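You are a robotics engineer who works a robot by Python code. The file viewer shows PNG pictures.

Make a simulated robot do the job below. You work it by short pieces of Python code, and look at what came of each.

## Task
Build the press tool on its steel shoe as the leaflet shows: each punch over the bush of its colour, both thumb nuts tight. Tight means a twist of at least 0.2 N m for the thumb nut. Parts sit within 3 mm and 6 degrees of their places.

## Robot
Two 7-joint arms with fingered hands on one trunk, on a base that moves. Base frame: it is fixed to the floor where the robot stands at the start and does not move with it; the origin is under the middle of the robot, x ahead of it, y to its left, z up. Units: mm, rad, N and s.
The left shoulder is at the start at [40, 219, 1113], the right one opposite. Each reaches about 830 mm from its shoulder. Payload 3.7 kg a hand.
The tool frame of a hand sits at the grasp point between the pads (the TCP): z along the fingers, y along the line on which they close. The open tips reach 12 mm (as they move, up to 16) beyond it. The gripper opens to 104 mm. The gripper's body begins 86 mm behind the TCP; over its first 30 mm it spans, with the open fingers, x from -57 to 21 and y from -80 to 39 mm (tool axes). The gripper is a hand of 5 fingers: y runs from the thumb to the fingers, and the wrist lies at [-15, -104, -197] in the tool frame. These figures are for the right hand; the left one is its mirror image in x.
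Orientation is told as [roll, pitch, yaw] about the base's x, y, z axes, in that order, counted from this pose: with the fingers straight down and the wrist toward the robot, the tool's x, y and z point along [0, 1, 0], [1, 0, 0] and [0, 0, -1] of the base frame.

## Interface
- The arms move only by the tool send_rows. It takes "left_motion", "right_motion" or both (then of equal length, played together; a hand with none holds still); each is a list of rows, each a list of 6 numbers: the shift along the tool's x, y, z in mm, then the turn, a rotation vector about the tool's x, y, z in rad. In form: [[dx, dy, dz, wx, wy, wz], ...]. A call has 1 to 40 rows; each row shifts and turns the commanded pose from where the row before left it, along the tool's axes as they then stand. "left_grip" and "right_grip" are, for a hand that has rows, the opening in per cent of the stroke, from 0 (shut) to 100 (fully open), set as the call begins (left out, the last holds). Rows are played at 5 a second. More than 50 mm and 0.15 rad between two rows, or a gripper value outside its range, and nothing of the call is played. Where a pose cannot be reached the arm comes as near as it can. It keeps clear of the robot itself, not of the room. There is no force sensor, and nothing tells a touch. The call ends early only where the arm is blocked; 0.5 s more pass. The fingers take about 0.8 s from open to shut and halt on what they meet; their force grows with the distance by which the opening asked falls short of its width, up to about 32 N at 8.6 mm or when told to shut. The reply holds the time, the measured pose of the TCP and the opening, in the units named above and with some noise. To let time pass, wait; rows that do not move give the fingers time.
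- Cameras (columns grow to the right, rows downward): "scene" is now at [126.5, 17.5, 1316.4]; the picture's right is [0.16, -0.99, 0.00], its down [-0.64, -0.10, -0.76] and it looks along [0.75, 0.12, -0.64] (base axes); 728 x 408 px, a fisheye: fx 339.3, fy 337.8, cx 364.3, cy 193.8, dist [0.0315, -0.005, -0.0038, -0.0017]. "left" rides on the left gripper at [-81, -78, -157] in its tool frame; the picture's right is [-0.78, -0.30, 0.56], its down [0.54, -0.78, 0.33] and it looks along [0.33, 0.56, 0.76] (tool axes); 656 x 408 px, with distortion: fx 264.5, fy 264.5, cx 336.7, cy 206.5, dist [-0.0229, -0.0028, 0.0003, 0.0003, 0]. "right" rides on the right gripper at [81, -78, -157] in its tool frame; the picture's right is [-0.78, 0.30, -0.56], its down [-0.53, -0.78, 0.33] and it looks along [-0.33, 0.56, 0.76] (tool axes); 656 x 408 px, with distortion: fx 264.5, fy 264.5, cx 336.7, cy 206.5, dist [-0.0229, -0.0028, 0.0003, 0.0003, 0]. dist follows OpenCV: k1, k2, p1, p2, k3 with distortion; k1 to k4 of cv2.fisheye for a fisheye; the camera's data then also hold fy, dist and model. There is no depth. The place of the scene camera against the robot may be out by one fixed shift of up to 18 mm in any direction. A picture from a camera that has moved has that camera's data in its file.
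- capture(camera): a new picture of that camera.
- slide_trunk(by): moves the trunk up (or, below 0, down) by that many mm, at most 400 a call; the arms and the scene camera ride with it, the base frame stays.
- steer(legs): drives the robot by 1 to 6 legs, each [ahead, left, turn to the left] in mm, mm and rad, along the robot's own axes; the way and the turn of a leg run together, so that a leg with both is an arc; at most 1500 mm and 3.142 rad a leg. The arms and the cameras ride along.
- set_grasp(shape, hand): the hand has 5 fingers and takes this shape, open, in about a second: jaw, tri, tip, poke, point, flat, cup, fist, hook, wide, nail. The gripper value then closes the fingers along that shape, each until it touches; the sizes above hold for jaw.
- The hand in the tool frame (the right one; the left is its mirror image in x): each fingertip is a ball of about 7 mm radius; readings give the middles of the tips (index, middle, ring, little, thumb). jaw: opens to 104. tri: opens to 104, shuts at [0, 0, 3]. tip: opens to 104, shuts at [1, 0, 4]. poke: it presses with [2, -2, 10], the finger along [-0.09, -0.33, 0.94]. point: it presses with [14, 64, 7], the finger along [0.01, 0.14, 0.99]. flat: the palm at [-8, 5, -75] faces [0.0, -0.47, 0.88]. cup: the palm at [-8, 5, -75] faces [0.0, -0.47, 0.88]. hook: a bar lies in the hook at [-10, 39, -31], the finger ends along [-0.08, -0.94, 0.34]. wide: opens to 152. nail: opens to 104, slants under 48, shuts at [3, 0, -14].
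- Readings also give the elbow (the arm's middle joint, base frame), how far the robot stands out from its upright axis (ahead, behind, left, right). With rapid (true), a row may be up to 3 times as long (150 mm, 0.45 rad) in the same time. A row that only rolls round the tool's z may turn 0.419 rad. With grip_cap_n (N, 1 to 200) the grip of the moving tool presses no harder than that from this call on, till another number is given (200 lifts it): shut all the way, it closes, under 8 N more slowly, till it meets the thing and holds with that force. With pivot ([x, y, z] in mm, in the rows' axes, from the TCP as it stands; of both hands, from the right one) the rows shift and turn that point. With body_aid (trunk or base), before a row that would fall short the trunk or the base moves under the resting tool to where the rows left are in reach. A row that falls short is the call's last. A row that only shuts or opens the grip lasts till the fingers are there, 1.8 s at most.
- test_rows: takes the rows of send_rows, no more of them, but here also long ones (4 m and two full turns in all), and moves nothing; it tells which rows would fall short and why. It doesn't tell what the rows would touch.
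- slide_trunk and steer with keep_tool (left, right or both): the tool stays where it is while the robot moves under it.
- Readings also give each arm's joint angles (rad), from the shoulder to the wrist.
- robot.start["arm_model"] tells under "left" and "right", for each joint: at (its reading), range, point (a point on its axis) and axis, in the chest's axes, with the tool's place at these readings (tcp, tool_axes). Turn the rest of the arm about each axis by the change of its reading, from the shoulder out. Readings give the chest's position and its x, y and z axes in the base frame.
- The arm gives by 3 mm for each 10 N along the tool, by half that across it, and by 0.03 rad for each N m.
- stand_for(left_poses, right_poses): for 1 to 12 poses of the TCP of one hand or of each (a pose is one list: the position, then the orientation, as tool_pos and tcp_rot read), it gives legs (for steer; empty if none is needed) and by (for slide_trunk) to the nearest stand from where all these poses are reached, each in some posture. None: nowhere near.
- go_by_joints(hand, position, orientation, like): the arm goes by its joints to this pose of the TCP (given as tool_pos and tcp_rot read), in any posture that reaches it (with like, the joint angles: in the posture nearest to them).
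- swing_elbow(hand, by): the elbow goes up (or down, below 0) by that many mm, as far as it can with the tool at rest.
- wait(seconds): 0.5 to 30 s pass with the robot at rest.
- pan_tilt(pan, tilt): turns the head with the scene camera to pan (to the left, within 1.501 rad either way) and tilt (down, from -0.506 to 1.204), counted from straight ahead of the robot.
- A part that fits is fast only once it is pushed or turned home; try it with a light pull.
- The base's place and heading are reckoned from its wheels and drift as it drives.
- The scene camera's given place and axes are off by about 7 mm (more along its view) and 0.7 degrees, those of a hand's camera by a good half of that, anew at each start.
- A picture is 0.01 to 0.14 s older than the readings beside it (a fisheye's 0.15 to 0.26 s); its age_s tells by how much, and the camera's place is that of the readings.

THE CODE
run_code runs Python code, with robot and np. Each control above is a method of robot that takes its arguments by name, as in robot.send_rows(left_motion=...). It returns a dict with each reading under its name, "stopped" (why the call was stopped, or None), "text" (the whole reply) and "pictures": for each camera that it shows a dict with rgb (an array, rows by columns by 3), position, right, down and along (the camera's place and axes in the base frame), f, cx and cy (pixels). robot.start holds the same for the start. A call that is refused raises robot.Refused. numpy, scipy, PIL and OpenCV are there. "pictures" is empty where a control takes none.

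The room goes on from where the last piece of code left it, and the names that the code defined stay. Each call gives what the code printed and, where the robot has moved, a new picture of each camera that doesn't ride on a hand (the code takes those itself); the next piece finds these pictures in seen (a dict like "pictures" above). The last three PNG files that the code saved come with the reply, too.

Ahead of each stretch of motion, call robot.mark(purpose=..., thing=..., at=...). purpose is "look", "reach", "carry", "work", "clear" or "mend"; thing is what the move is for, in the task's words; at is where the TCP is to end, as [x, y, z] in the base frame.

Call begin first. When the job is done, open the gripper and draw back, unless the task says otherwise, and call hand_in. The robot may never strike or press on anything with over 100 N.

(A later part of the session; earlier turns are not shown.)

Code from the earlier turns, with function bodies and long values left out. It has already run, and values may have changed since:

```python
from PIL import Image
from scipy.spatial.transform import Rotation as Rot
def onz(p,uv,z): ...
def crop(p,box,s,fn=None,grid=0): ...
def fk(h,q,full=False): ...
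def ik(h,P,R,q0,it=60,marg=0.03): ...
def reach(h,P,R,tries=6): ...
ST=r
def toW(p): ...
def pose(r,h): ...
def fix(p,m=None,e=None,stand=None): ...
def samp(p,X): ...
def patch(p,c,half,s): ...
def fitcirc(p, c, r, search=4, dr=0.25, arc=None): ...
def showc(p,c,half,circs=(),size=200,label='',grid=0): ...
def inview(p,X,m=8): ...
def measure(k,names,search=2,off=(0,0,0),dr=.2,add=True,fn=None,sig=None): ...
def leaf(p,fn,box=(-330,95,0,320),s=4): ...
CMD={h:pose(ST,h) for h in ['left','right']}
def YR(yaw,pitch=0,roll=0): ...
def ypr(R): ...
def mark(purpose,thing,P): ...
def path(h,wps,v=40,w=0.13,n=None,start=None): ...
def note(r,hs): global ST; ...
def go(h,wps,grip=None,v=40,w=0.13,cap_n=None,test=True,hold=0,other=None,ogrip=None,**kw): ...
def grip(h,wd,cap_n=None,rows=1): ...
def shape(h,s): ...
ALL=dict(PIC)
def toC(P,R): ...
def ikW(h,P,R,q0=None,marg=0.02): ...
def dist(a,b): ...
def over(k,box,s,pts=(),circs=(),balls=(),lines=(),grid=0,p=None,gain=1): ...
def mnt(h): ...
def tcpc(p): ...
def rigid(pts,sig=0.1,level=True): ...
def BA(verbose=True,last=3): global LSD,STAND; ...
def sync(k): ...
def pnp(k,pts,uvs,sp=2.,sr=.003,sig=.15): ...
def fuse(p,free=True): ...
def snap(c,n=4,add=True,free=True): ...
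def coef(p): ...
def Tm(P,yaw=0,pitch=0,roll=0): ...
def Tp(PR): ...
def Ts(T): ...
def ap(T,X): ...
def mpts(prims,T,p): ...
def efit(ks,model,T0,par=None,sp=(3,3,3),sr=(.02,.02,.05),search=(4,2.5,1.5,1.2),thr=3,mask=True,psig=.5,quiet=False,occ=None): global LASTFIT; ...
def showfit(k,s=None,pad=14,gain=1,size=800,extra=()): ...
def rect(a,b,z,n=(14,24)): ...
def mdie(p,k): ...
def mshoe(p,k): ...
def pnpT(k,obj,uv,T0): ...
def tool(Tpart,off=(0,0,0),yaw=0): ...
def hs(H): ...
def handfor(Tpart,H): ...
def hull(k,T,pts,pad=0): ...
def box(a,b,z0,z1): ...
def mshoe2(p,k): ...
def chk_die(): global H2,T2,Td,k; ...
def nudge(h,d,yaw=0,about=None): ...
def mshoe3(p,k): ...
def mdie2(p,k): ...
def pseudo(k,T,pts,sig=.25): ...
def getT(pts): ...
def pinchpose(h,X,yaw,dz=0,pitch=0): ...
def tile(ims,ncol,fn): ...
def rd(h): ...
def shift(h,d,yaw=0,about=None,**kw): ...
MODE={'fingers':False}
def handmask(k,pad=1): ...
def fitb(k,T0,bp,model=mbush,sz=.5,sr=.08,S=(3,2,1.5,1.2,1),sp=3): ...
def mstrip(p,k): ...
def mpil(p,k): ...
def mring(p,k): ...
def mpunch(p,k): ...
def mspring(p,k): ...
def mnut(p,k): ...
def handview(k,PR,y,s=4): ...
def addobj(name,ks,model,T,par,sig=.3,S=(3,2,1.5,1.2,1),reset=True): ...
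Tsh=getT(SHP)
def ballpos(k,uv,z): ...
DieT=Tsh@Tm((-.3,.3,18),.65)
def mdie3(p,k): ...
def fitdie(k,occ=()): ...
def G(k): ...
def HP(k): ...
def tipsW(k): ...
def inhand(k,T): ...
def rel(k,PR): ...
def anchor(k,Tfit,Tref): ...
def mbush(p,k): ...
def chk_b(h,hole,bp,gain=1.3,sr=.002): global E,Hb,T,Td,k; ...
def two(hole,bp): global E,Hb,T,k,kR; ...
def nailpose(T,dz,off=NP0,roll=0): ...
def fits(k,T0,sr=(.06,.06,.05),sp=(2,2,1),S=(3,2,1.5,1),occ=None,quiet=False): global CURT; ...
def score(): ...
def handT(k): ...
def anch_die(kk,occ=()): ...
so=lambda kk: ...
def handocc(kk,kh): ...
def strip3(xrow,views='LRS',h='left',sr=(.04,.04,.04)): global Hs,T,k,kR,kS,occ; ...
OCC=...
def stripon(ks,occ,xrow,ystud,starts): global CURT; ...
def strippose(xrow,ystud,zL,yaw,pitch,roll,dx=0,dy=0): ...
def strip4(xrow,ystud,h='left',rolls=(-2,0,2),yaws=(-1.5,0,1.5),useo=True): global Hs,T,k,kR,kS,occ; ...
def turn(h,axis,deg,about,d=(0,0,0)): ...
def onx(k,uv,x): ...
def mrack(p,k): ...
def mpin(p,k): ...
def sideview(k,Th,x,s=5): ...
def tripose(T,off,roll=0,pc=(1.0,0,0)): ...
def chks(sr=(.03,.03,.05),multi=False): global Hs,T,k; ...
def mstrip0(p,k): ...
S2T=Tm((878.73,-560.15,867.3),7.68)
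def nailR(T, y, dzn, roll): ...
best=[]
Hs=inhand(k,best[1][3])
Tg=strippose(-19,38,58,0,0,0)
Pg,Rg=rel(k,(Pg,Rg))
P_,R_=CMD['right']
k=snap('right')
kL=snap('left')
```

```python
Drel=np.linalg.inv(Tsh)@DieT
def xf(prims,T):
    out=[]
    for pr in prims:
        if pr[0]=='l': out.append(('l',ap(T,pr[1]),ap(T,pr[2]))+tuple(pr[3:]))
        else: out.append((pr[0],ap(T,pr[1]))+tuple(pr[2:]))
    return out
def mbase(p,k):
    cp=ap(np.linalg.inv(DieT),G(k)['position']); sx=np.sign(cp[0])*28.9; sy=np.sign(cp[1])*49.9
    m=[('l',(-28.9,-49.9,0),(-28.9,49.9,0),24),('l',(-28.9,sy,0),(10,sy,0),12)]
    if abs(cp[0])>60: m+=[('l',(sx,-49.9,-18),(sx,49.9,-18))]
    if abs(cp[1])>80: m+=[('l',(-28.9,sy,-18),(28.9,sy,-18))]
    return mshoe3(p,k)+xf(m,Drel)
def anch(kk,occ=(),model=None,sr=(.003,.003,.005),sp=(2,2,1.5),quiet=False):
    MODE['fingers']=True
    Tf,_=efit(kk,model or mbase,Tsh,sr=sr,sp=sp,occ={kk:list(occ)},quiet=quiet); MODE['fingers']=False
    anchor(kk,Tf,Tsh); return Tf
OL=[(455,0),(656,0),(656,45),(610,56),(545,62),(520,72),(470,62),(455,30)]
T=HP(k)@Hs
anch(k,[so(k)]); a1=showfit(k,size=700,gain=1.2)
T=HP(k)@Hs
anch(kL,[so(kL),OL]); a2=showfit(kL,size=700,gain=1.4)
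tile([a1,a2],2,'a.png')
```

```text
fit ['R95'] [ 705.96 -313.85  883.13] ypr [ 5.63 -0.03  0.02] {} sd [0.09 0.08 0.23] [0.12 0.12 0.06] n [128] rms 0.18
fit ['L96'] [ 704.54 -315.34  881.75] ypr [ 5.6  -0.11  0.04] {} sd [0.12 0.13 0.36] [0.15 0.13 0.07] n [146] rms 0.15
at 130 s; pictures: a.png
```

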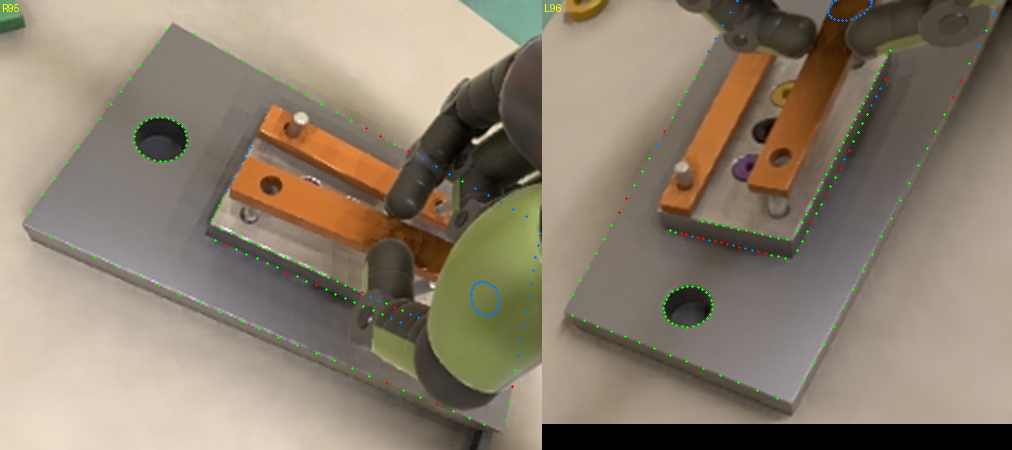

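```python
def stripfit(ks,occ,xrow=-19,rolls=(-3,0,3),yaws=(-1.5,0,1.5)):
    global T,Hs
    T=HP(ks[0])@Hs; best=[]
    for yw in yaws:
        for rl in rolls:
            T1=fits(ks,T@Tm((0,0,0),yw,0,rl),sp=(1.5,1.5,1.5),sr=(.04,.04,.04),S=(2.5,1.5,1),occ=occ,quiet=True); best.append((score(),T1))
    best.sort(key=lambda a:-a[0])
    for s_,T1 in best[:3]:
        Tr=np.linalg.inv(Tsh)@T1; print(round(s_),Ts(Tr),'R',ap(Tr,(0,-38,-8))-[xrow,-38,0],'L',ap(Tr,(0,38,-8))-[xrow,38,0])
    T=fits(ks,best[0][1],S=(1.2,1),occ=occ); Hs=inhand(ks[0],T); print('in hand',hs(Hs))
    tile([showfit(kk,size=700,gain=1.3,pad=10,extra=[(ap(Tsh,(xrow,-38,39.3)),2.9),(ap(Tsh,(xrow,38,49.5)),2.5,(255,255,0))]) for kk in ks],3,'a.png')
def occL(kk,kh): return handocc(kk,kh)+[[(455,0),(575,0),(572,18),(560,26),(530,40),(470,40)]]
stripfit([k,kL],{k:handocc(k,k),kL:occL(kL,k)})
```

```text
114 [-20.75   0.21  63.37] ypr [ 0.28 -0.03 -8.75] R [-1.56 -0.57 61.24] L [-1.92 -1.45 49.68]
84 [-20.93  -0.2   63.67] ypr [ 1.54 -0.36 -5.08] R [-0.86 -0.74 59.07] L [-2.85 -1.07 52.34]
68 [-21.18  -0.16  65.02] ypr [ 1.7  -0.29 -2.86] R [-1.01 -0.49 58.92] L [-3.24 -0.62 55.13]
fit ['R95', 'L96'] [ 684.18 -315.74  946.65] ypr [ 5.92 -0.06 -8.91] {'a': 6.85, 'b': 49.85, 'h': 8.0, 'r': 3.42} sd [0.06 0.08 0.15] [0.2  0.57 0.11] n [75, 113] rms 0.22
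in hand [-1.35  8.64  8.33] ypr [  1.37  -2.13 -18.19]
at 130 s; pictures: a.png
```

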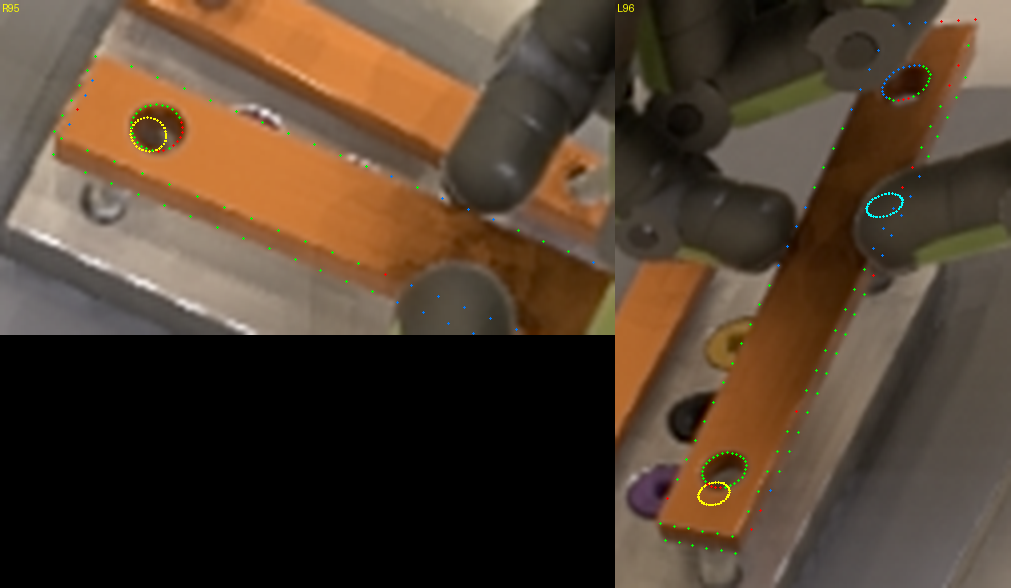

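```python
def sv(d): return Tsh[:3,:3]@np.array(d,float)
def chk():
    global k,kL,T
    k=snap('right'); kL=snap('left'); T=HP(k)@Hs
    anch(k,[so(k)]); T=HP(k)@Hs; anch(kL,[so(kL),OL]+handocc(kL,k))
    print('hand in shoe',Ts(np.linalg.inv(Tsh)@handT(k)))
print('hand in shoe',Ts(np.linalg.inv(Tsh)@handT(k)))
shift('right',sv((1.6,0.8,-3.5)),v=1.5,hold=1)
chk()
stripfit([k,kL],{k:handocc(k,k),kL:occL(kL,k)},rolls=(-3,0,3,6))
```

```text
hand in shoe [-19.83  -6.97  53.54] ypr [-0.82  2.27  9.24]
right at [ 688.95 -321.17  935.7 ] ypr [4.87 2.52 9.22] err [-0.89  0.16  3.42] [-0.15  0.43  0.08] w 7.1 t 130.7 
   q [1.047, 0.709, -1.283, 2.023, 0.682, -1.307, 1.248] elbow [ 480. -648. 1111.] tips [[2.8, 9.9, -12.6], [-8.6, -2.7, -59.6], [2.2, -14.5, -14.2]]
   wanted [ 1.51  0.96 -3.5 ] read [ 2.79  2.11 -3.4 ]
R97 cmd [ 689.84 -321.33  932.28] cam-cmd [-1.28 -0.23  1.4 ] [-0.14  0.34  0.02] read-cmd [-1.19  0.36  1.62] [-0.15  0.43  0.08]
L98 cmd [ 715. -125.  985.] cam-cmd [ 1.58 -1.33  2.64] [-0.29  0.09  0.39] read-cmd [ 1.26 -0.75  3.  ] [-0.18 -0.1   0.24]
fit ['R97'] [ 705.45 -313.74  882.38] ypr [ 5.63 -0.03  0.09] {} sd [0.08 0.09 0.22] [0.11 0.13 0.06] n [119] rms 0.17
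fit ['L98'] [ 704.48 -315.35  881.83] ypr [ 5.59 -0.1   0.03] {} sd [0.12 0.13 0.37] [0.15 0.14 0.07] n [141] rms 0.16
hand in shoe [-16.93  -5.82  50.76] ypr [-0.81  2.32  9.19]
123 [-17.83   1.3   60.21] ypr [  0.79   0.04 -11.01] R [ 1.7   0.47 59.61] L [ 0.66 -0.93 45.1 ]
122 [-17.86   1.31  60.26] ypr [  0.76  -0.05 -11.11] R [ 1.66  0.49 59.73] L [ 0.68 -0.94 45.08]
122 [-17.83   1.3   60.19] ypr [  0.79   0.05 -10.98] R [ 1.71  0.47 59.57] L [ 0.66 -0.92 45.1 ]
fit ['R97', 'L98'] [ 686.9  -314.4   943.68] ypr [  6.51  -0.06 -11.06] {'a': 6.85, 'b': 49.85, 'h': 8.0, 'r': 3.42} sd [0.08 0.08 0.18] [0.26 0.58 0.14] n [74, 104] rms 0.21
in hand [-1.41  8.53  8.17] ypr [  1.95  -2.09 -20.31]
at 131 s; pictures: scene, a.png
```

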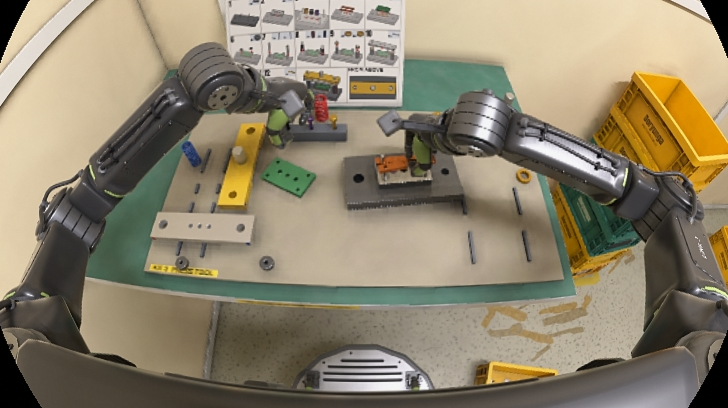

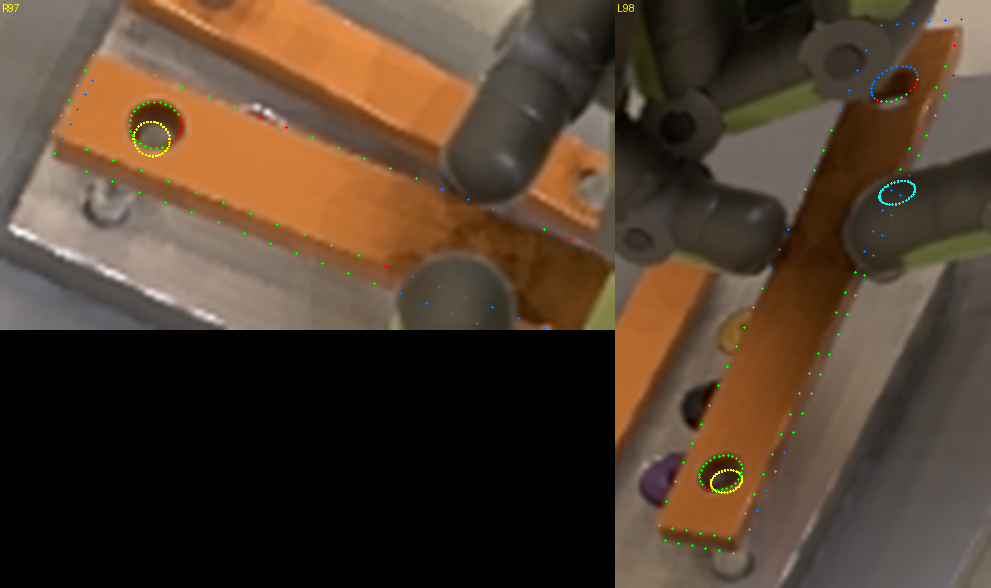

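```python
shift('right',sv((-0.5,-0.3,-11)),v=3,hold=1)
chk()
stripfit([k,kL],{k:handocc(k,k),kL:occL(kL,k)},rolls=(0,3,6,9,12),yaws=(-1,1))
```

```text
right at [ 688.65 -322.45  924.5 ] ypr [4.99 2.41 9.22] err [-0.72 -0.77  3.22] [-0.14  0.32  0.19] w 7.7 t 132.0 
   q [1.025, 0.709, -1.292, 2.011, 0.658, -1.286, 1.248] elbow [ 479. -645. 1106.] tips [[4.1, 8.5, -14.5], [-8.6, -2.7, -59.6], [1.8, -15.3, -14.1]]
   wanted [ -0.47  -0.35 -11.  ] read [ -0.3   -1.28 -11.2 ]
R99 cmd [ 689.38 -321.68  921.28] cam-cmd [-2.07 -0.41  3.4 ] [-0.16  0.35  0.16] read-cmd [-1.02 -0.57  1.42] [-0.14  0.32  0.19]
L100 cmd [ 715. -125.  985.] cam-cmd [ 1.52 -1.49  2.66] [-0.28  0.09  0.39] read-cmd [ 1.09 -0.9   3.1 ] [-0.18 -0.1   0.24]
fit ['R99'] [ 705.2  -313.79  882.62] ypr [ 5.67 -0.07  0.07] {} sd [0.08 0.09 0.2 ] [0.11 0.12 0.06] n [122] rms 0.16
fit ['L100'] [ 704.63 -315.33  881.66] ypr [ 5.61 -0.07  0.04] {} sd [0.12 0.13 0.36] [0.15 0.13 0.07] n [141] rms 0.14
hand in shoe [-17.33  -6.43  39.97] ypr [-0.78  2.33  9.2 ]
99 [-19.31   0.87  49.53] ypr [ 1.44 -9.74 -6.12] R [ 1.33  0.27 45.68] L [ 0.79 -0.16 37.69]
99 [-19.58   0.95  50.41] ypr [  1.9  -10.03  -4.8 ] R [ 1.53  0.46 45.69] L [ 0.13  0.19 39.42]
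98 [-19.29   0.85  49.55] ypr [ 1.51 -9.72 -6.07] R [ 1.39  0.25 45.67] L [ 0.75 -0.17 37.74]
fit ['R99', 'L100'] [ 685.34 -314.94  933.41] ypr [  7.66 -12.12  -5.47] {'a': 6.85, 'b': 49.85, 'h': 8.0, 'r': 3.41} sd [0.07 0.08 0.15] [0.2  0.64 0.11] n [74, 123] rms 0.28
in hand [-2.63  8.81  8.59] ypr [  5.05 -13.83 -15.05]
at 132 s; pictures: scene, a.png
```

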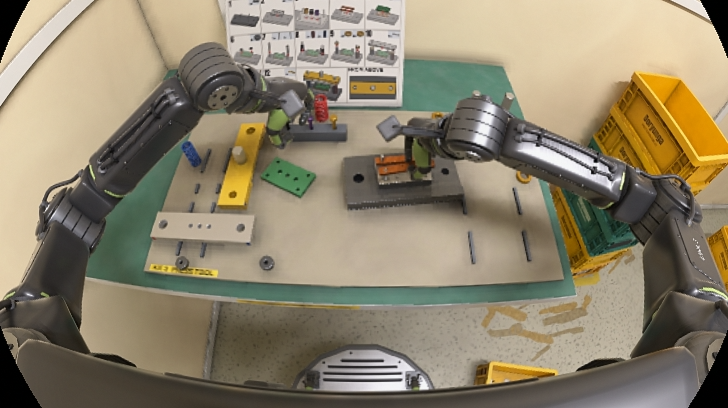

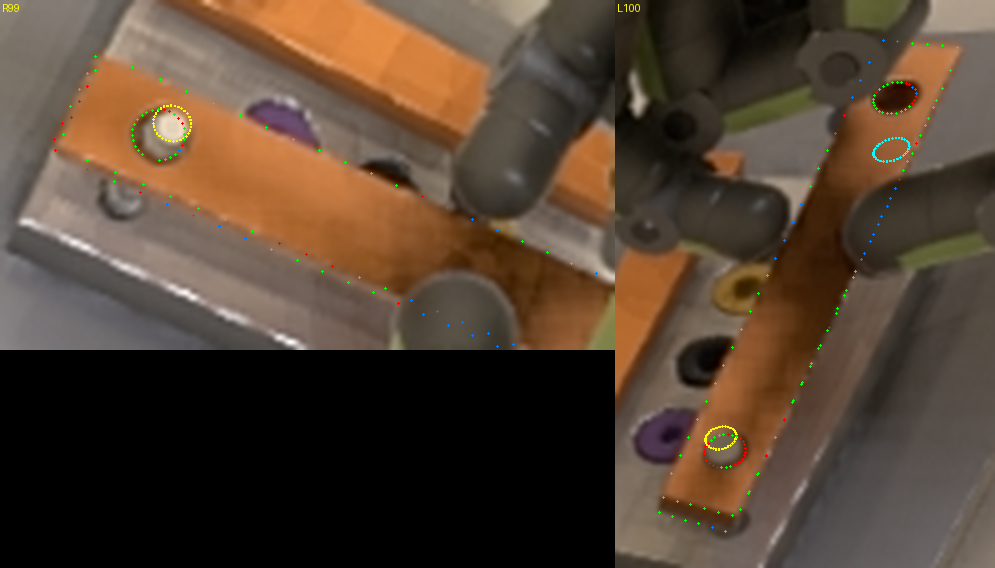

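```python
tile([crop(ALL[k],(200,160,340,270),6),over(kL,(490,0,610,140),7,gain=1.5)],2,'a.png')
for pt in (-20,-15,-10,-5):
    T1=fits([k,kL],T@Tm((0,0,-2))@Tm((0,0,0),0,pt+12,0)@Tm((0,0,2)),sp=(1.5,1.5,1.5),sr=(.04,.04,.04),S=(1.5,1),occ={k:handocc(k,k),kL:occL(kL,k)},quiet=True)
    Tr=np.linalg.inv(Tsh)@T1; print(round(score()),Ts(Tr),'R',ap(Tr,(0,-38,-8))-[-19,-38,0],'L',ap(Tr,(0,38,-8))-[-19,38,0],'Rtop',ap(Tr,(0,-38,0))-[-19,-38,0],'Ltop',ap(Tr,(0,38,0))-[-19,38,0])
```

```text
101 [-19.72   1.01  50.31] ypr [  2.29 -17.86  -5.58] R [ 2.13  0.5  46.25] L [ 1.37  0.17 39.22] Rtop [-0.35  1.18 53.83] Ltop [-1.1   0.85 46.8 ]
102 [-19.62   0.99  50.23] ypr [  2.18 -16.33  -5.41] R [ 2.08  0.48 46.02] L [ 1.21  0.16 39.15] Rtop [-0.19  1.14 53.67] Ltop [-1.05  0.83 46.79]
102 [-19.58   0.96  50.28] ypr [  2.08 -12.37  -5.07] R [ 1.81  0.47 45.77] L [ 0.5   0.17 39.22] Rtop [ 0.08  1.11 53.56] Ltop [-1.23  0.81 47.  ]
100 [-19.53   0.97  50.28] ypr [  1.87 -10.97  -5.03] R [ 1.61  0.46 45.73] L [ 0.41  0.17 39.19] Rtop [ 0.07  1.11 53.55] Ltop [-1.13  0.82 47.01]
at 132 s; pictures: a.png
```

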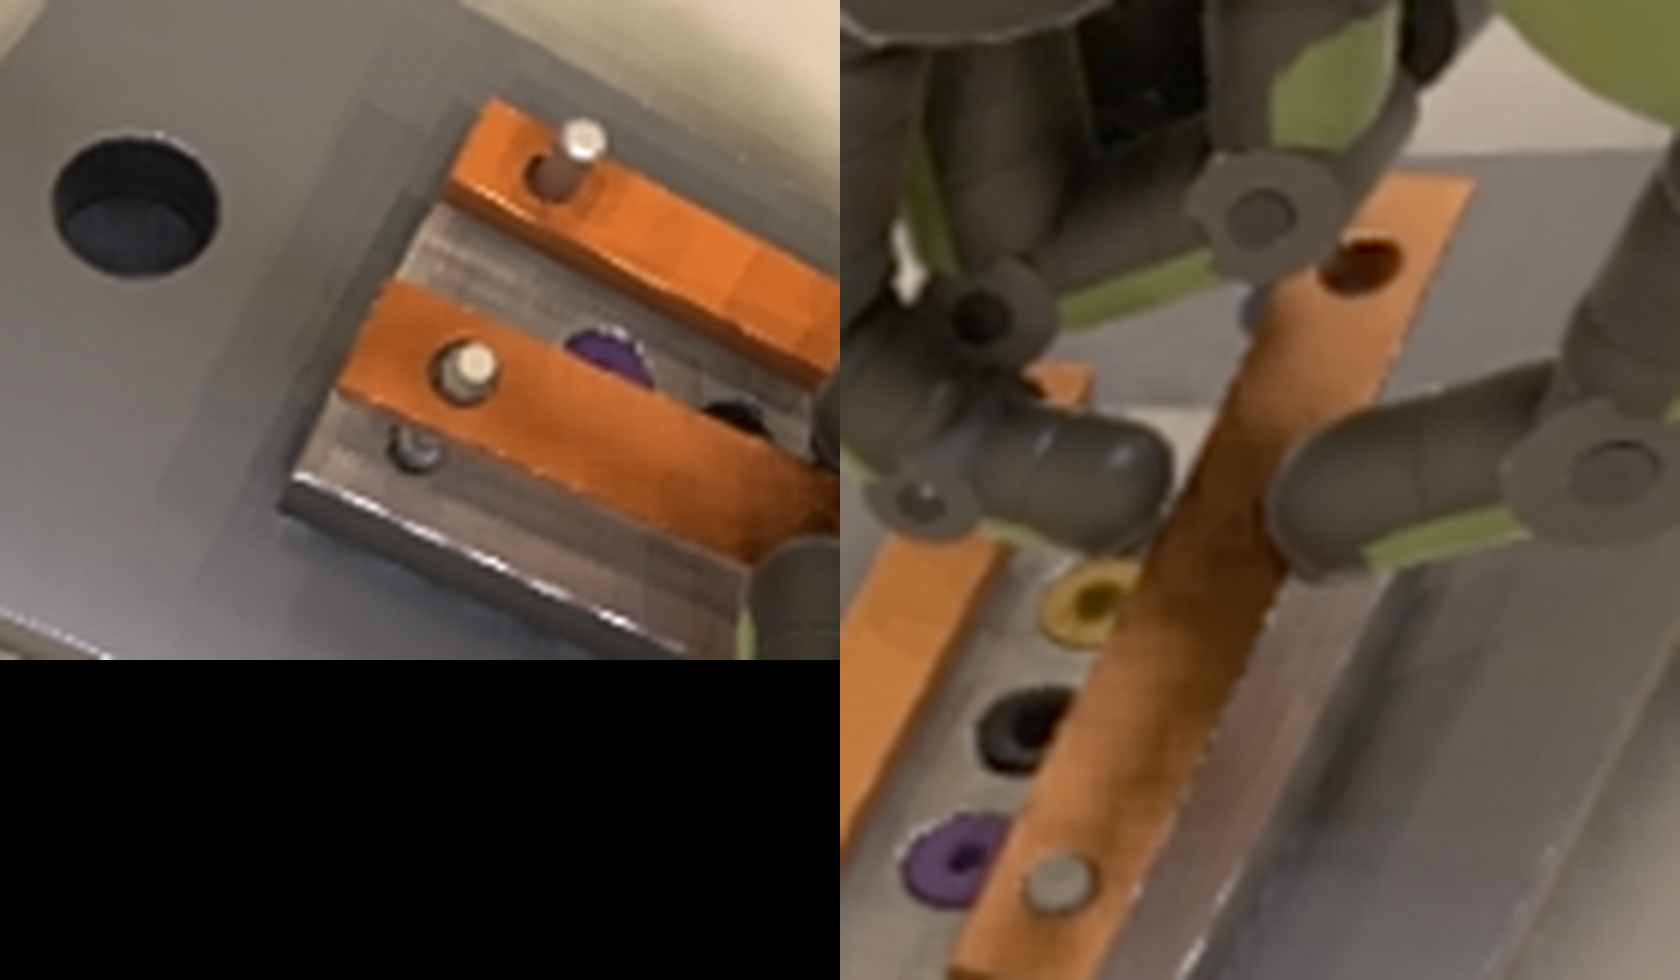

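```python
Tc=ap(np.linalg.inv(HP(k)),ap(T,(0,-5,-4))); Pc=ap(Tp(CMD['right']),Tc)
wp=turn('right',Tsh[:3,1],7,Pc,d=sv((-0.3,-0.2,-2.5)))
go('right',[wp],v=2,w=0.03,cap_n=7,test=False,hold=1)
Hs0=Hs.copy()
chk()
def stripfit2(ks,occ,starts,xrow=-19):
    global T,Hs
    T=HP(ks[0])@Hs; best=[]
    for yw,pt,rl in starts:
        T1=fits(ks,T@Tm((0,-5,-3),yw,pt,rl)@Tm((0,5,3)),sp=(1.5,1.5,1.5),sr=(.05,.08,.04),S=(2.5,1.5,1),occ=occ,quiet=True); best.append((score(),T1))
    best.sort(key=lambda a:-a[0])
    for s_,T1 in best[:3]:
        Tr=np.linalg.inv(Tsh)@T1; print(round(s_),Ts(Tr),'R',ap(Tr,(0,-38,-8))-[xrow,-38,0],'L',ap(Tr,(0,38,-8))-[xrow,38,0])
    T=fits(ks,best[0][1],S=(1.2,1),occ=occ); Hs=inhand(ks[0],T); print('in hand',hs(Hs))
    tile([showfit(kk,size=700,gain=1.3,pad=10,extra=[(ap(Tsh,(xrow,-38,39.3)),2.9),(ap(Tsh,(xrow,38,49.5)),2,(255,255,0))]) for kk in ks],3,'a.png')
stripfit2([k,kL],{k:handocc(k,k),kL:occL(kL,k)},[(y,p,r) for y in (-1,1) for p in (-6,4) for r in (-3,0,3)])
```

```text
right at [ 688.86 -322.75  922.8 ] ypr [4.7  9.45 9.34] err [ 0.56 -0.76  4.12] [ 0.09  0.39 -0.11] w 6.9 t 133.7 
   q [1.056, 0.675, -1.274, 1.927, 0.812, -1.325, 1.185] elbow [ 483. -639. 1110.] tips [[4.1, 10.3, -12.9], [-8.6, -2.7, -59.6], [3.5, -14.0, -14.4]]
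R101 cmd [ 688.29 -321.99  918.68] cam-cmd [-1.08 -0.34  2.48] [ 0.12  0.35 -0.21] read-cmd [ 0.26 -0.56  2.32] [ 0.09  0.39 -0.11]
L102 cmd [ 715. -125.  985.] cam-cmd [ 1.47 -1.2   2.66] [-0.31  0.08  0.39] read-cmd [ 1.11 -0.58  3.1 ] [-0.18 -0.1   0.24]
fit ['R101'] [ 705.16 -313.6   882.28] ypr [ 5.77 -0.02 -0.  ] {} sd [0.07 0.09 0.24] [0.12 0.13 0.06] n [120] rms 0.19
fit ['L102'] [ 704.69 -315.41  881.54] ypr [ 5.61 -0.14  0.04] {} sd [0.1  0.13 0.34] [0.15 0.13 0.07] n [143] rms 0.14
hand in shoe [-17.82  -6.89  37.72] ypr [-1.05  9.3   9.3 ]
111 [-17.5    0.09  46.34] ypr [ 0.8   6.33 -9.12] R [ 1.84 -0.7  44.47] L [-0.54 -1.68 32.5 ]
111 [-17.53   0.11  46.38] ypr [ 0.88  5.92 -9.06] R [ 1.87 -0.67 44.48] L [-0.51 -1.65 32.58]
103 [-17.82  -0.03  47.73] ypr [ 1.58  6.42 -6.93] R [ 1.87 -0.71 44.39] L [-1.24 -1.32 35.28]
fit ['R101', 'L102'] [ 687.42 -315.58  929.67] ypr [ 6.43  6.6  -9.24] {'a': 6.85, 'b': 49.85, 'h': 8.0, 'r': 3.4} sd [0.07 0.1  0.19] [0.25 0.62 0.13] n [63, 118] rms 0.21
in hand [-1.13  8.23  7.19] ypr [  2.16  -2.38 -18.82]
at 134 s; pictures: scene, a.png
```

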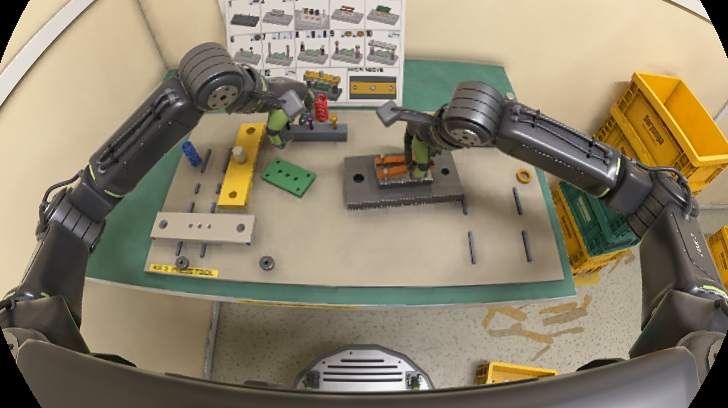

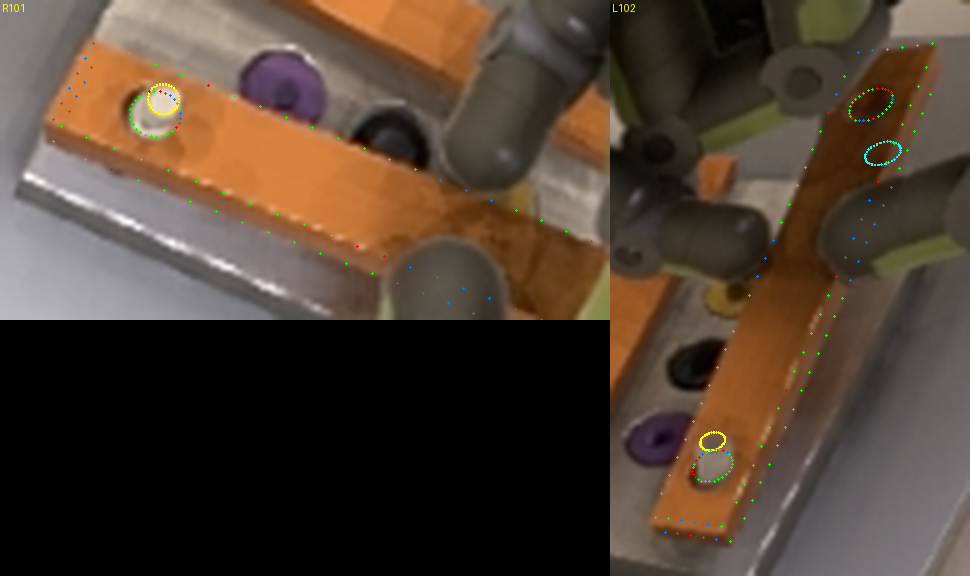

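```python
def cmdpt(h,kk,X): return ap(Tp(CMD[h]),ap(np.linalg.inv(HP(kk)),X))
Pc=cmdpt('right',k,ap(T,(0,-5,-4)))
P_,R_=CMD['right']
Rm=Rot.from_rotvec(np.radians(-5)*Tsh[:3,1]+np.radians(3)*Tsh[:3,0]).as_matrix()
wp=(Pc+Rm@(P_-Pc)+sv((-0.7,0.3,-2.0)),Rm@R_)
go('right',[wp],v=2,w=0.03,test=False,hold=1)
chk()
stripfit2([k,kL],{k:handocc(k,k),kL:occL(kL,k)},[(y,p,r) for y in (-1,1) for p in (0,) for r in (-3,0,3)])
```

```text
right at [ 687.15 -321.63  920.3 ] ypr [ 4.99  4.18 12.49] err [-0.86 -0.2   3.67] [ 0.18  0.08 -0.17] w 6.9 t 135.3 
   q [1.007, 0.728, -1.274, 1.991, 0.709, -1.229, 1.237] elbow [ 471. -654. 1101.] tips [[4.1, 10.3, -12.9], [-8.6, -2.7, -59.6], [4.2, -13.8, -13.4]]
R103 cmd [ 688.01 -321.43  916.63] cam-cmd [-1.67  0.35  1.33] [ 0.1   0.2  -0.17] read-cmd [-1.16 -0.    1.87] [ 0.18  0.08 -0.17]
L104 cmd [ 715. -125.  985.] cam-cmd [ 1.55 -1.88  2.67] [-0.26  0.09  0.39] read-cmd [ 1.26 -1.29  3.1 ] [-0.13  0.    0.24]
fit ['R103'] [ 705.19 -313.27  882.47] ypr [ 5.77 -0.   -0.08] {} sd [0.07 0.09 0.17] [0.11 0.12 0.06] n [118] rms 0.16
fit ['L104'] [ 704.59 -315.19  881.48] ypr [ 5.59 -0.11  0.04] {} sd [0.12 0.13 0.35] [0.15 0.13 0.07] n [138] rms 0.16
hand in shoe [-18.67  -6.28  35.05] ypr [-0.71  4.19 12.47]
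98 [-18.93   0.16  44.07] ypr [-0.57  2.33 -8.96] R [-0.4  -0.62 42.09] L [-0.13 -1.55 30.26]
98 [-18.84   0.14  43.91] ypr [-0.58  2.8  -8.94] R [-0.33 -0.64 41.91] L [-0.15 -1.56 30.11]
97 [-18.94   0.09  44.17] ypr [-0.46  2.48 -8.65] R [-0.35 -0.68 41.98] L [-0.24 -1.54 30.57]
fit ['R103', 'L104'] [ 685.89 -315.7   927.63] ypr [ 5.18  2.08 -8.85] {'a': 6.84, 'b': 49.85, 'h': 8.0, 'r': 3.4} sd [0.08 0.1  0.19] [0.28 0.65 0.13] n [71, 105] rms 0.25
in hand [-1.06  8.19  7.49] ypr [  0.62  -2.02 -21.34]
at 135 s; pictures: scene, a.png
```

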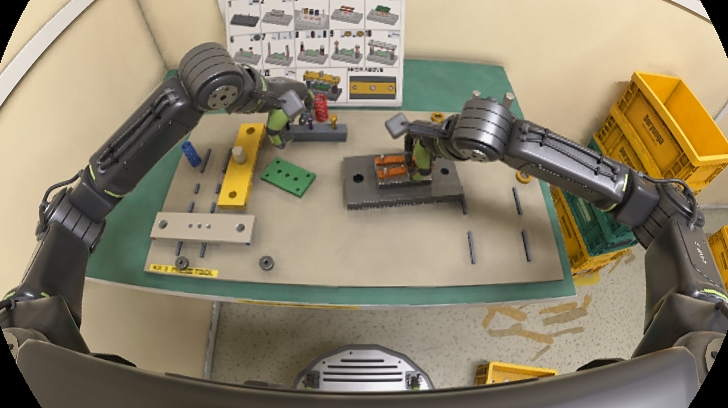

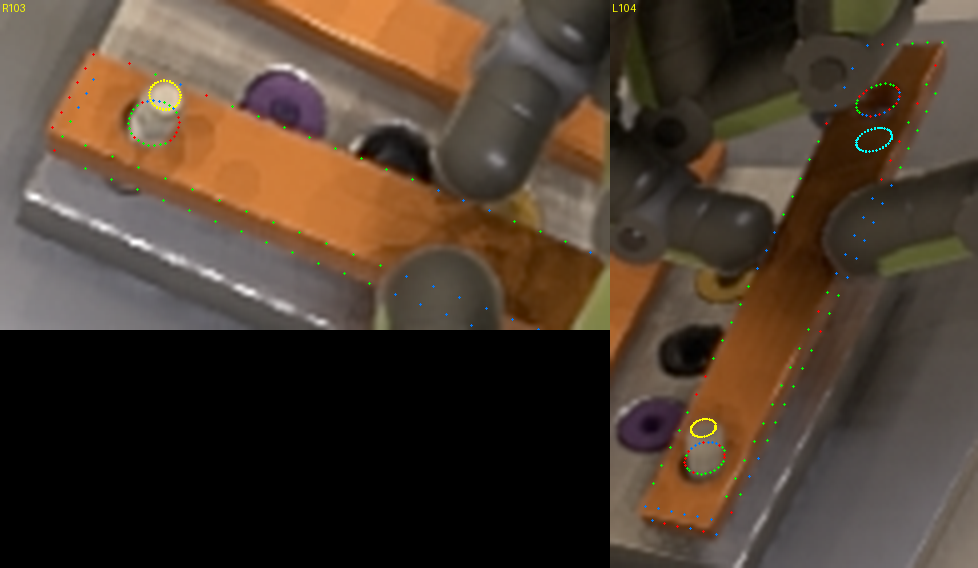

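```python
shift('right',sv((0.1,0.2,-8.5)),v=2.2,hold=1)
chk()
stripfit2([k,kL],{k:handocc(k,k),kL:occL(kL,k)},[(y,p,r) for y in (-1,1) for p in (0,) for r in (-3,0,3,6)])
```

```text
right at [ 686.35 -321.2   914.7 ] ypr [ 5.16  4.13 12.49] err [-1.73  0.02  6.57] [0.18 0.03 0.  ] w 7.3 t 136.7 
   q [0.993, 0.724, -1.278, 1.981, 0.695, -1.213, 1.236] elbow [ 472. -648. 1099.] tips [[4.1, 10.3, -12.9], [-8.6, -2.7, -59.6], [3.1, -14.1, -14.6]]
   wanted [ 0.08  0.21 -8.5 ] read [-0.8   0.43 -5.6 ]
R105 cmd [ 688.09 -321.22  908.13] cam-cmd [-0.89 -0.06  5.1 ] [ 0.14 -0.05 -0.08] read-cmd [-2.03  0.22  4.77] [0.18 0.03 0.  ]
L106 cmd [ 715. -125.  985.] cam-cmd [ 1.22 -1.45  2.77] [-0.29  0.08  0.4 ] read-cmd [ 0.91 -0.82  3.2 ] [-0.18 -0.1   0.24]
fit ['R105'] [ 704.82 -313.95  881.73] ypr [ 5.81  0.11 -0.09] {} sd [0.08 0.08 0.17] [0.1  0.12 0.06] n [115] rms 0.17
fit ['L106'] [ 704.82 -315.33  881.43] ypr [ 5.56 -0.13  0.04] {} sd [0.12 0.13 0.38] [0.15 0.14 0.07] n [131] rms 0.17
hand in shoe [-18.26  -5.46  29.06] ypr [-0.67  4.   12.49]
107 [-18.47   1.52  38.64] ypr [ -0.77   2.06 -12.4 ] R [ 0.02  0.69 38.98] L [ 0.43 -1.08 22.68]
106 [-18.46   1.5   38.59] ypr [ -0.77   2.1  -12.35] R [ 0.03  0.68 38.9 ] L [ 0.43 -1.08 22.66]
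106 [-18.46   1.52  38.61] ypr [ -0.77   2.1  -12.39] R [ 0.03  0.7  38.95] L [ 0.43 -1.07 22.66]
fit ['R105', 'L106'] [ 686.26 -314.23  922.09] ypr [  4.97   2.03 -12.35] {'a': 6.85, 'b': 49.85, 'h': 8.0, 'r': 3.41} sd [0.07 0.08 0.16] [0.26 0.65 0.16] n [71, 118] rms 0.23
in hand [-0.96  8.88  7.8 ] ypr [  0.35  -1.94 -24.84]
at 137 s; pictures: scene, a.png
```

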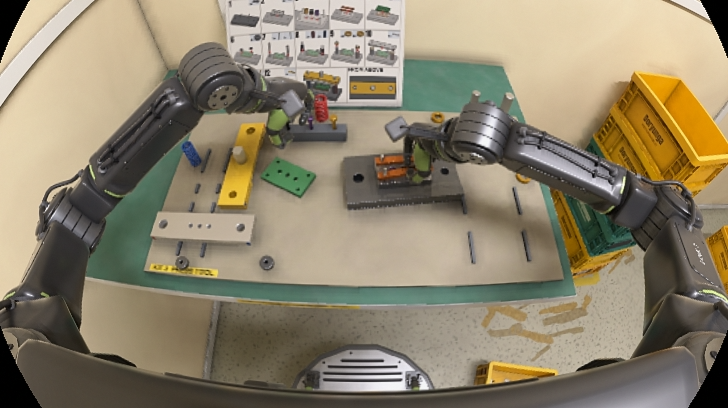

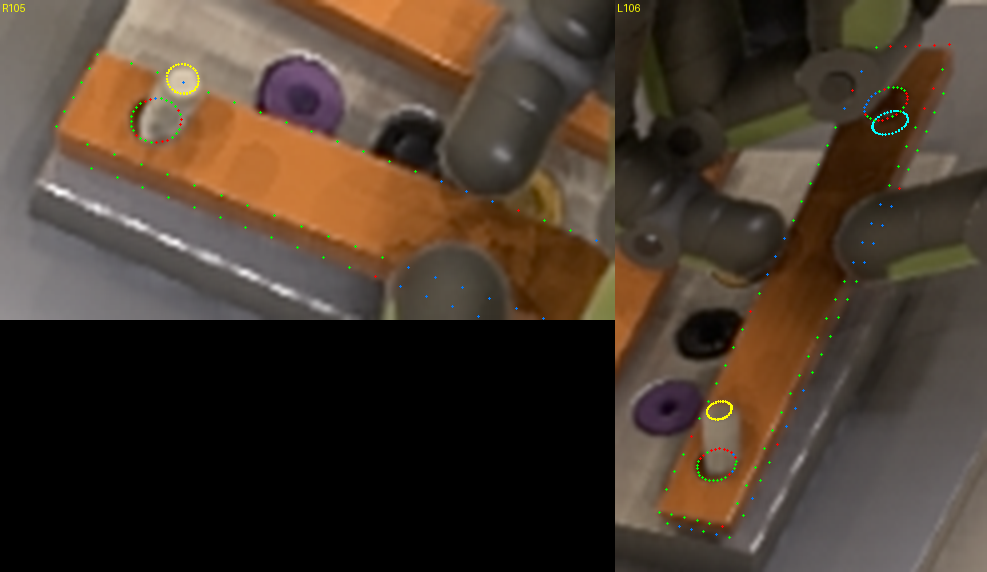

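```python
print(ST['right_fingertips'])
kS=snap('scene',6,add=False)
Hh=HP(k); tp=[ap(Hh,t) for t in ALL[k]['tips']]
cc=[(ap(Tsh,(19,-38,49.5)),2,(255,0,255)),(ap(Tsh,(19,-38,26)),3,(255,0,255))]
tile([over(kL,(460,0,640,120),5,gain=1.8,circs=cc,balls=[(t,7) for t in tp]),over(k,(270,130,400,260),6,gain=1.8,circs=cc),over(kS,(380,120,460,200),8,gain=1.6,circs=cc)],2,'a.png')
```

```text
[[4.1, 10.3, -12.9], [-8.6, -2.7, -59.6], [-24.7, -4.5, -65.4], [-36.8, -6.6, -70.5], [3.1, -14.1, -14.6]]
picture S107
at 137 s; pictures: a.png
```

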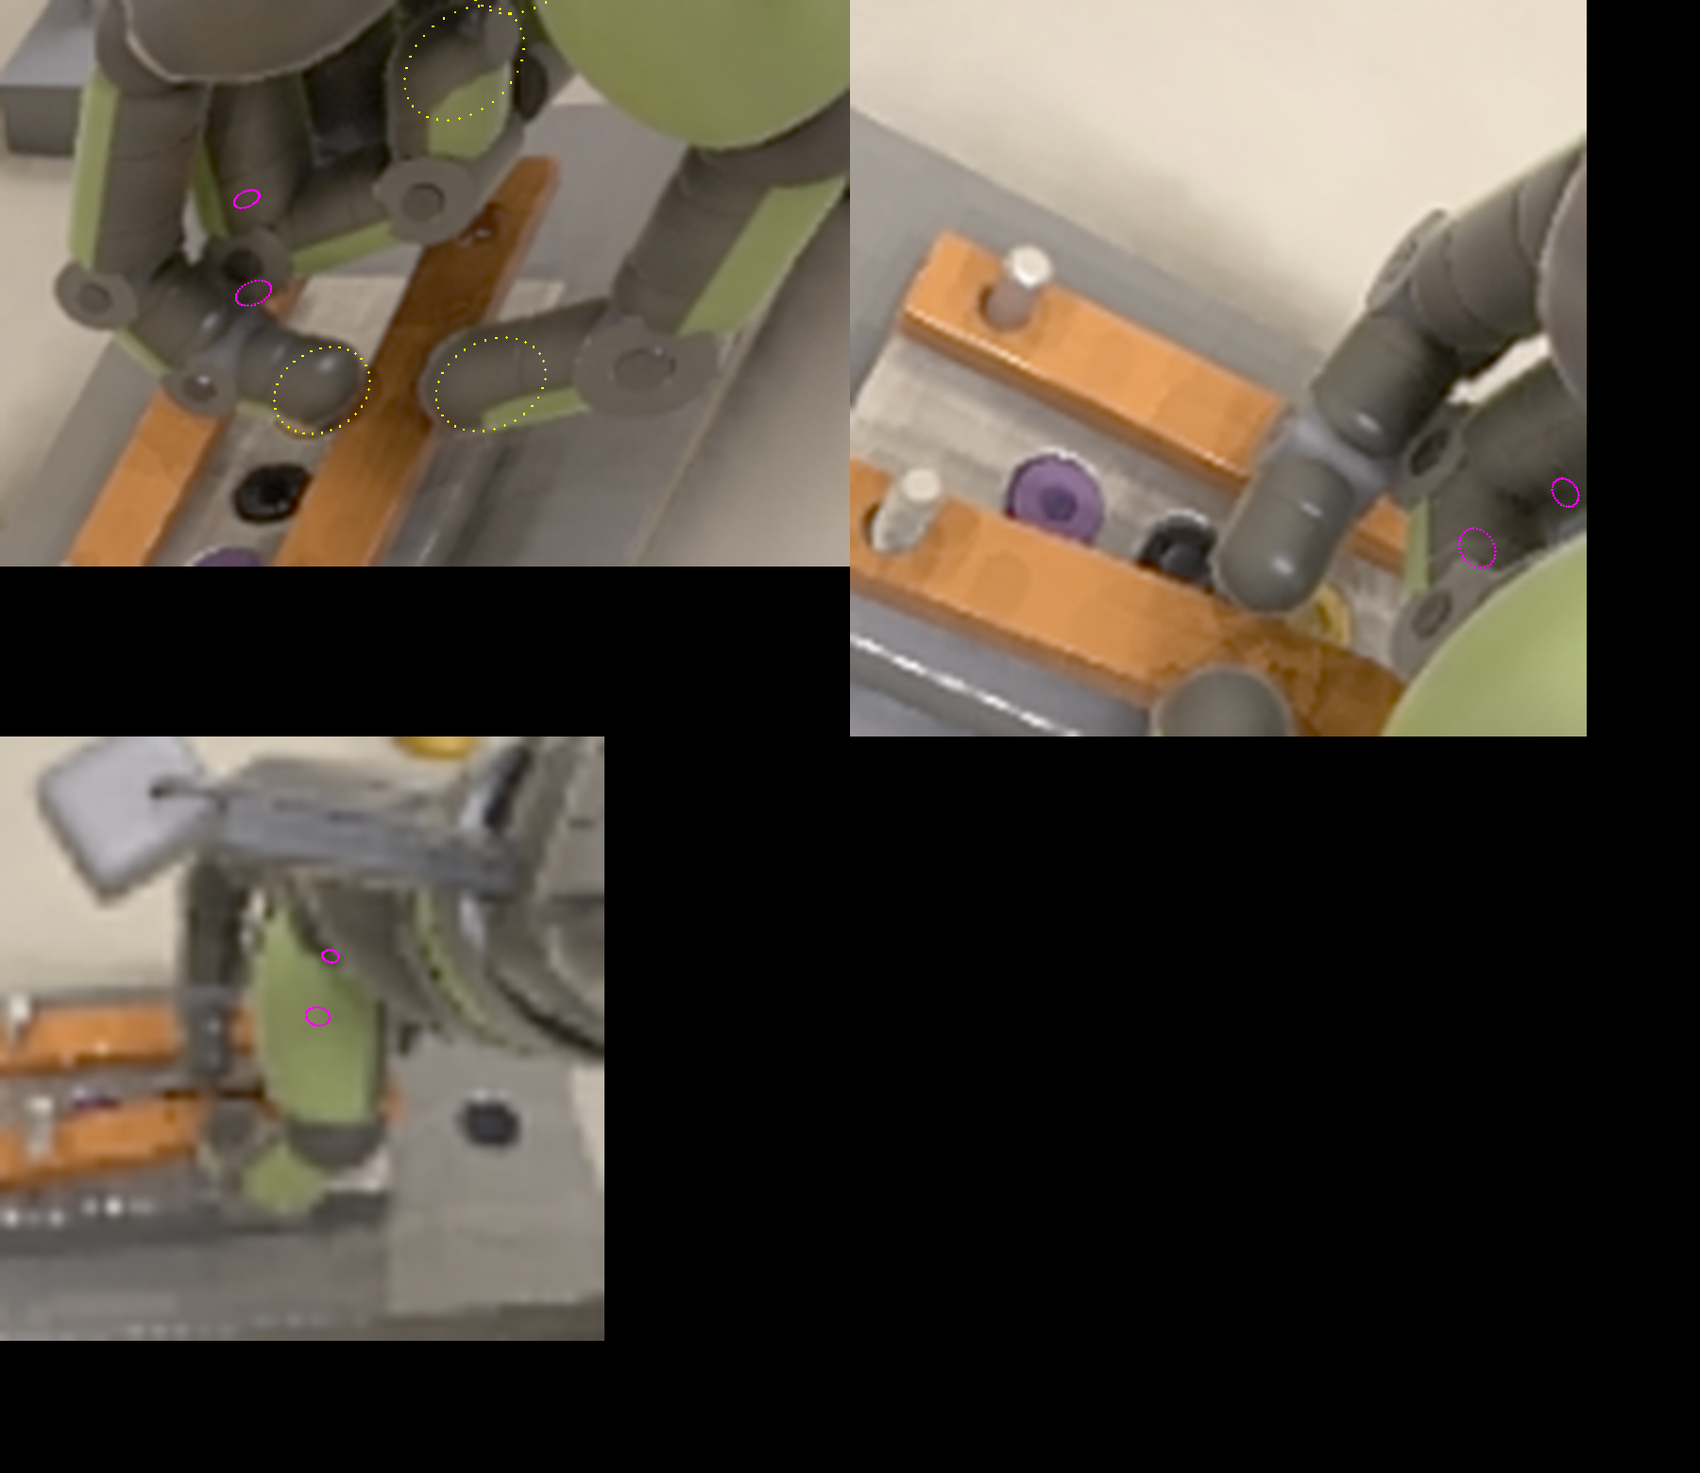

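```python
def tri2(obs):
    A=np.zeros((3,3)); b=np.zeros(3); rays=[]
    for kk,uv in obs:
        p=G(kk); X=np.array(onz(p,[uv],p['position'][2]-100)).reshape(-1)[:3]; d=X-p['position']; d/=np.linalg.norm(d); M=np.eye(3)-np.outer(d,d); A+=M; b+=M@p['position']; rays.append((p['position'],M))
    X=np.linalg.solve(A,b); return X,max(np.linalg.norm(M@(X-c)) for c,M in rays)
for nm,a,b in (('midPIP',(511.4,55.6),(372,209.4)),('midDIP',(549.5,41.9),(372.9,237.6)),('idxPIP',(479.2,62.4),(367.5,176.3))):
    X,e=tri2([(kL,a),(k,b)]); print(nm,'shoe',ap(np.linalg.inv(Tsh),X),'tool',ap(np.linalg.inv(HP(k)),X),round(e,1))
```

```text
midPIP shoe [  8.99 -14.99  58.83] tool [ -2.16  25.22 -32.85] 0.0
midDIP shoe [-16.96 -15.9   71.75] tool [ -0.95  -1.56 -43.93] 0.1
idxPIP shoe [28.96 -3.13 63.63] tool [ 10.98  44.66 -36.25] 0.3
at 137 s; pictures: none, as the robot has not moved
```

```python
mark('mend','orange strip',ap(Tsh,(-19,-6,26)))
P_,R_=CMD['right']
Pc=cmdpt('right',k,ap(T,(0,-5.5,-3))); PR=cmdpt('right',k,ap(T,(0,-38,-8)))
def rot_about(PR_,c,rv,d=(0,0,0)):
    Rm=Rot.from_rotvec(rv).as_matrix(); return c+Rm@(PR_[0]-c)+np.array(d,float),Rm@PR_[1]
ax,ay,az=Tsh[:3,0],Tsh[:3,1],Tsh[:3,2]
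w1=rot_about((P_,R_),Pc,np.radians(-4)*ax+np.radians(-1.5)*ay,sv((0,0,3.2)))
w2=rot_about(w1,PR+[0,0,3.2],np.radians(8)*ax,sv((0,-1.0,0)))
w3=(w2[0]+sv((0,-0.2,-9)),w2[1])
rows,_=path('right',[w1,w2,w3],3.2,0.07); print(np.round(rows,2))
```

```text
[[ 0.02  0.01 -1.66 -0.01 -0.03 -0.  ]
 [ 0.32 -0.09 -2.82 -0.01 -0.01 -0.  ]
 [ 0.5  -0.12 -2.59  0.    0.07 -0.  ]
 [ 0.13 -0.02 -0.49  0.    0.04 -0.  ]
 [-0.58  0.09  1.82  0.    0.    0.  ]
 [-1.23  0.19  3.89  0.    0.    0.  ]
 [-0.86  0.13  2.72  0.    0.    0.  ]]
at 137 s; pictures: none, as the robot has not moved
```

```python
go('right',[w1,w2,w3],v=2.6,w=0.06,cap_n=12,test=False,hold=0)
print(ST['right_fingertips'])
chk()
stripfit2([k,kL],{k:handocc(k,k),kL:occL(kL,k)},[(y,p,r) for y in (0,) for p in (0,) for r in (-6,-3,0,3,6,9)])
```

```text
right at [ 689.   -322.38  916.8 ] ypr [ 5.73  2.69 16.56] err [ 0.65 -0.51  9.92] [0.23 0.06 0.45] w 0.0 t 139.0 
   q [0.972, 0.77, -1.269, 1.993, 0.698, -1.114, 1.246] elbow [ 463. -657. 1101.] tips [[5.8, 2.5, -13.5], [-8.8, -4.9, -51.6], [3.4, -6.7, -16.1]]
[[5.8, 2.5, -13.5], [-8.8, -4.9, -51.6], [-25.1, -7.1, -60.2], [-35.4, -7.8, -65.4], [3.4, -6.7, -16.1]]
R108 cmd [ 688.36 -321.87  906.88] cam-cmd [-2.24 -0.45  7.28] [ 0.28 -0.05  0.17] read-cmd [ 0.35 -0.31  8.12] [0.23 0.06 0.45]
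L109 cmd [ 715. -125.  985.] cam-cmd [ 1.13 -1.26  2.77] [-0.31  0.07  0.39] read-cmd [ 0.76 -0.66  3.2 ] [-0.18 -0.1   0.24]
fit ['R108'] [ 705.3  -315.32  880.72] ypr [ 5.61  0.08 -0.13] {} sd [0.07 0.1  0.18] [0.11 0.12 0.06] n [118] rms 0.17
fit ['L109'] [ 704.93 -315.38  881.57] ypr [ 5.58 -0.13  0.04] {} sd [0.12 0.13 0.36] [0.15 0.14 0.08] n [136] rms 0.16
hand in shoe [-18.02  -5.08  30.37] ypr [-0.15  2.57 16.59]
93 [-18.95   1.34  39.53] ypr [ -1.51   0.21 -15.27] R [-0.96  0.58 41.82] L [ 0.89 -2.12 21.81]
86 [-19.05   0.41  39.21] ypr [-0.02  0.28 -9.58] R [-0.07 -0.4  37.65] L [-0.1  -1.46 25.  ]
78 [-18.94   0.24  39.64] ypr [  2.07 -11.22  -8.96] R [ 1.84 -0.5  37.69] L [ 1.43 -1.39 26.08]
fit ['R108', 'L109'] [ 685.8  -314.46  923.01] ypr [  4.19   0.31 -15.27] {'a': 6.85, 'b': 49.85, 'h': 8.0, 'r': 3.4} sd [0.07 0.1  0.19] [0.31 0.67 0.2 ] n [63, 95] rms 0.23
in hand [-1.36  8.77  6.92] ypr [ -0.69  -2.56 -31.81]
at 139 s; pictures: scene, a.png
```

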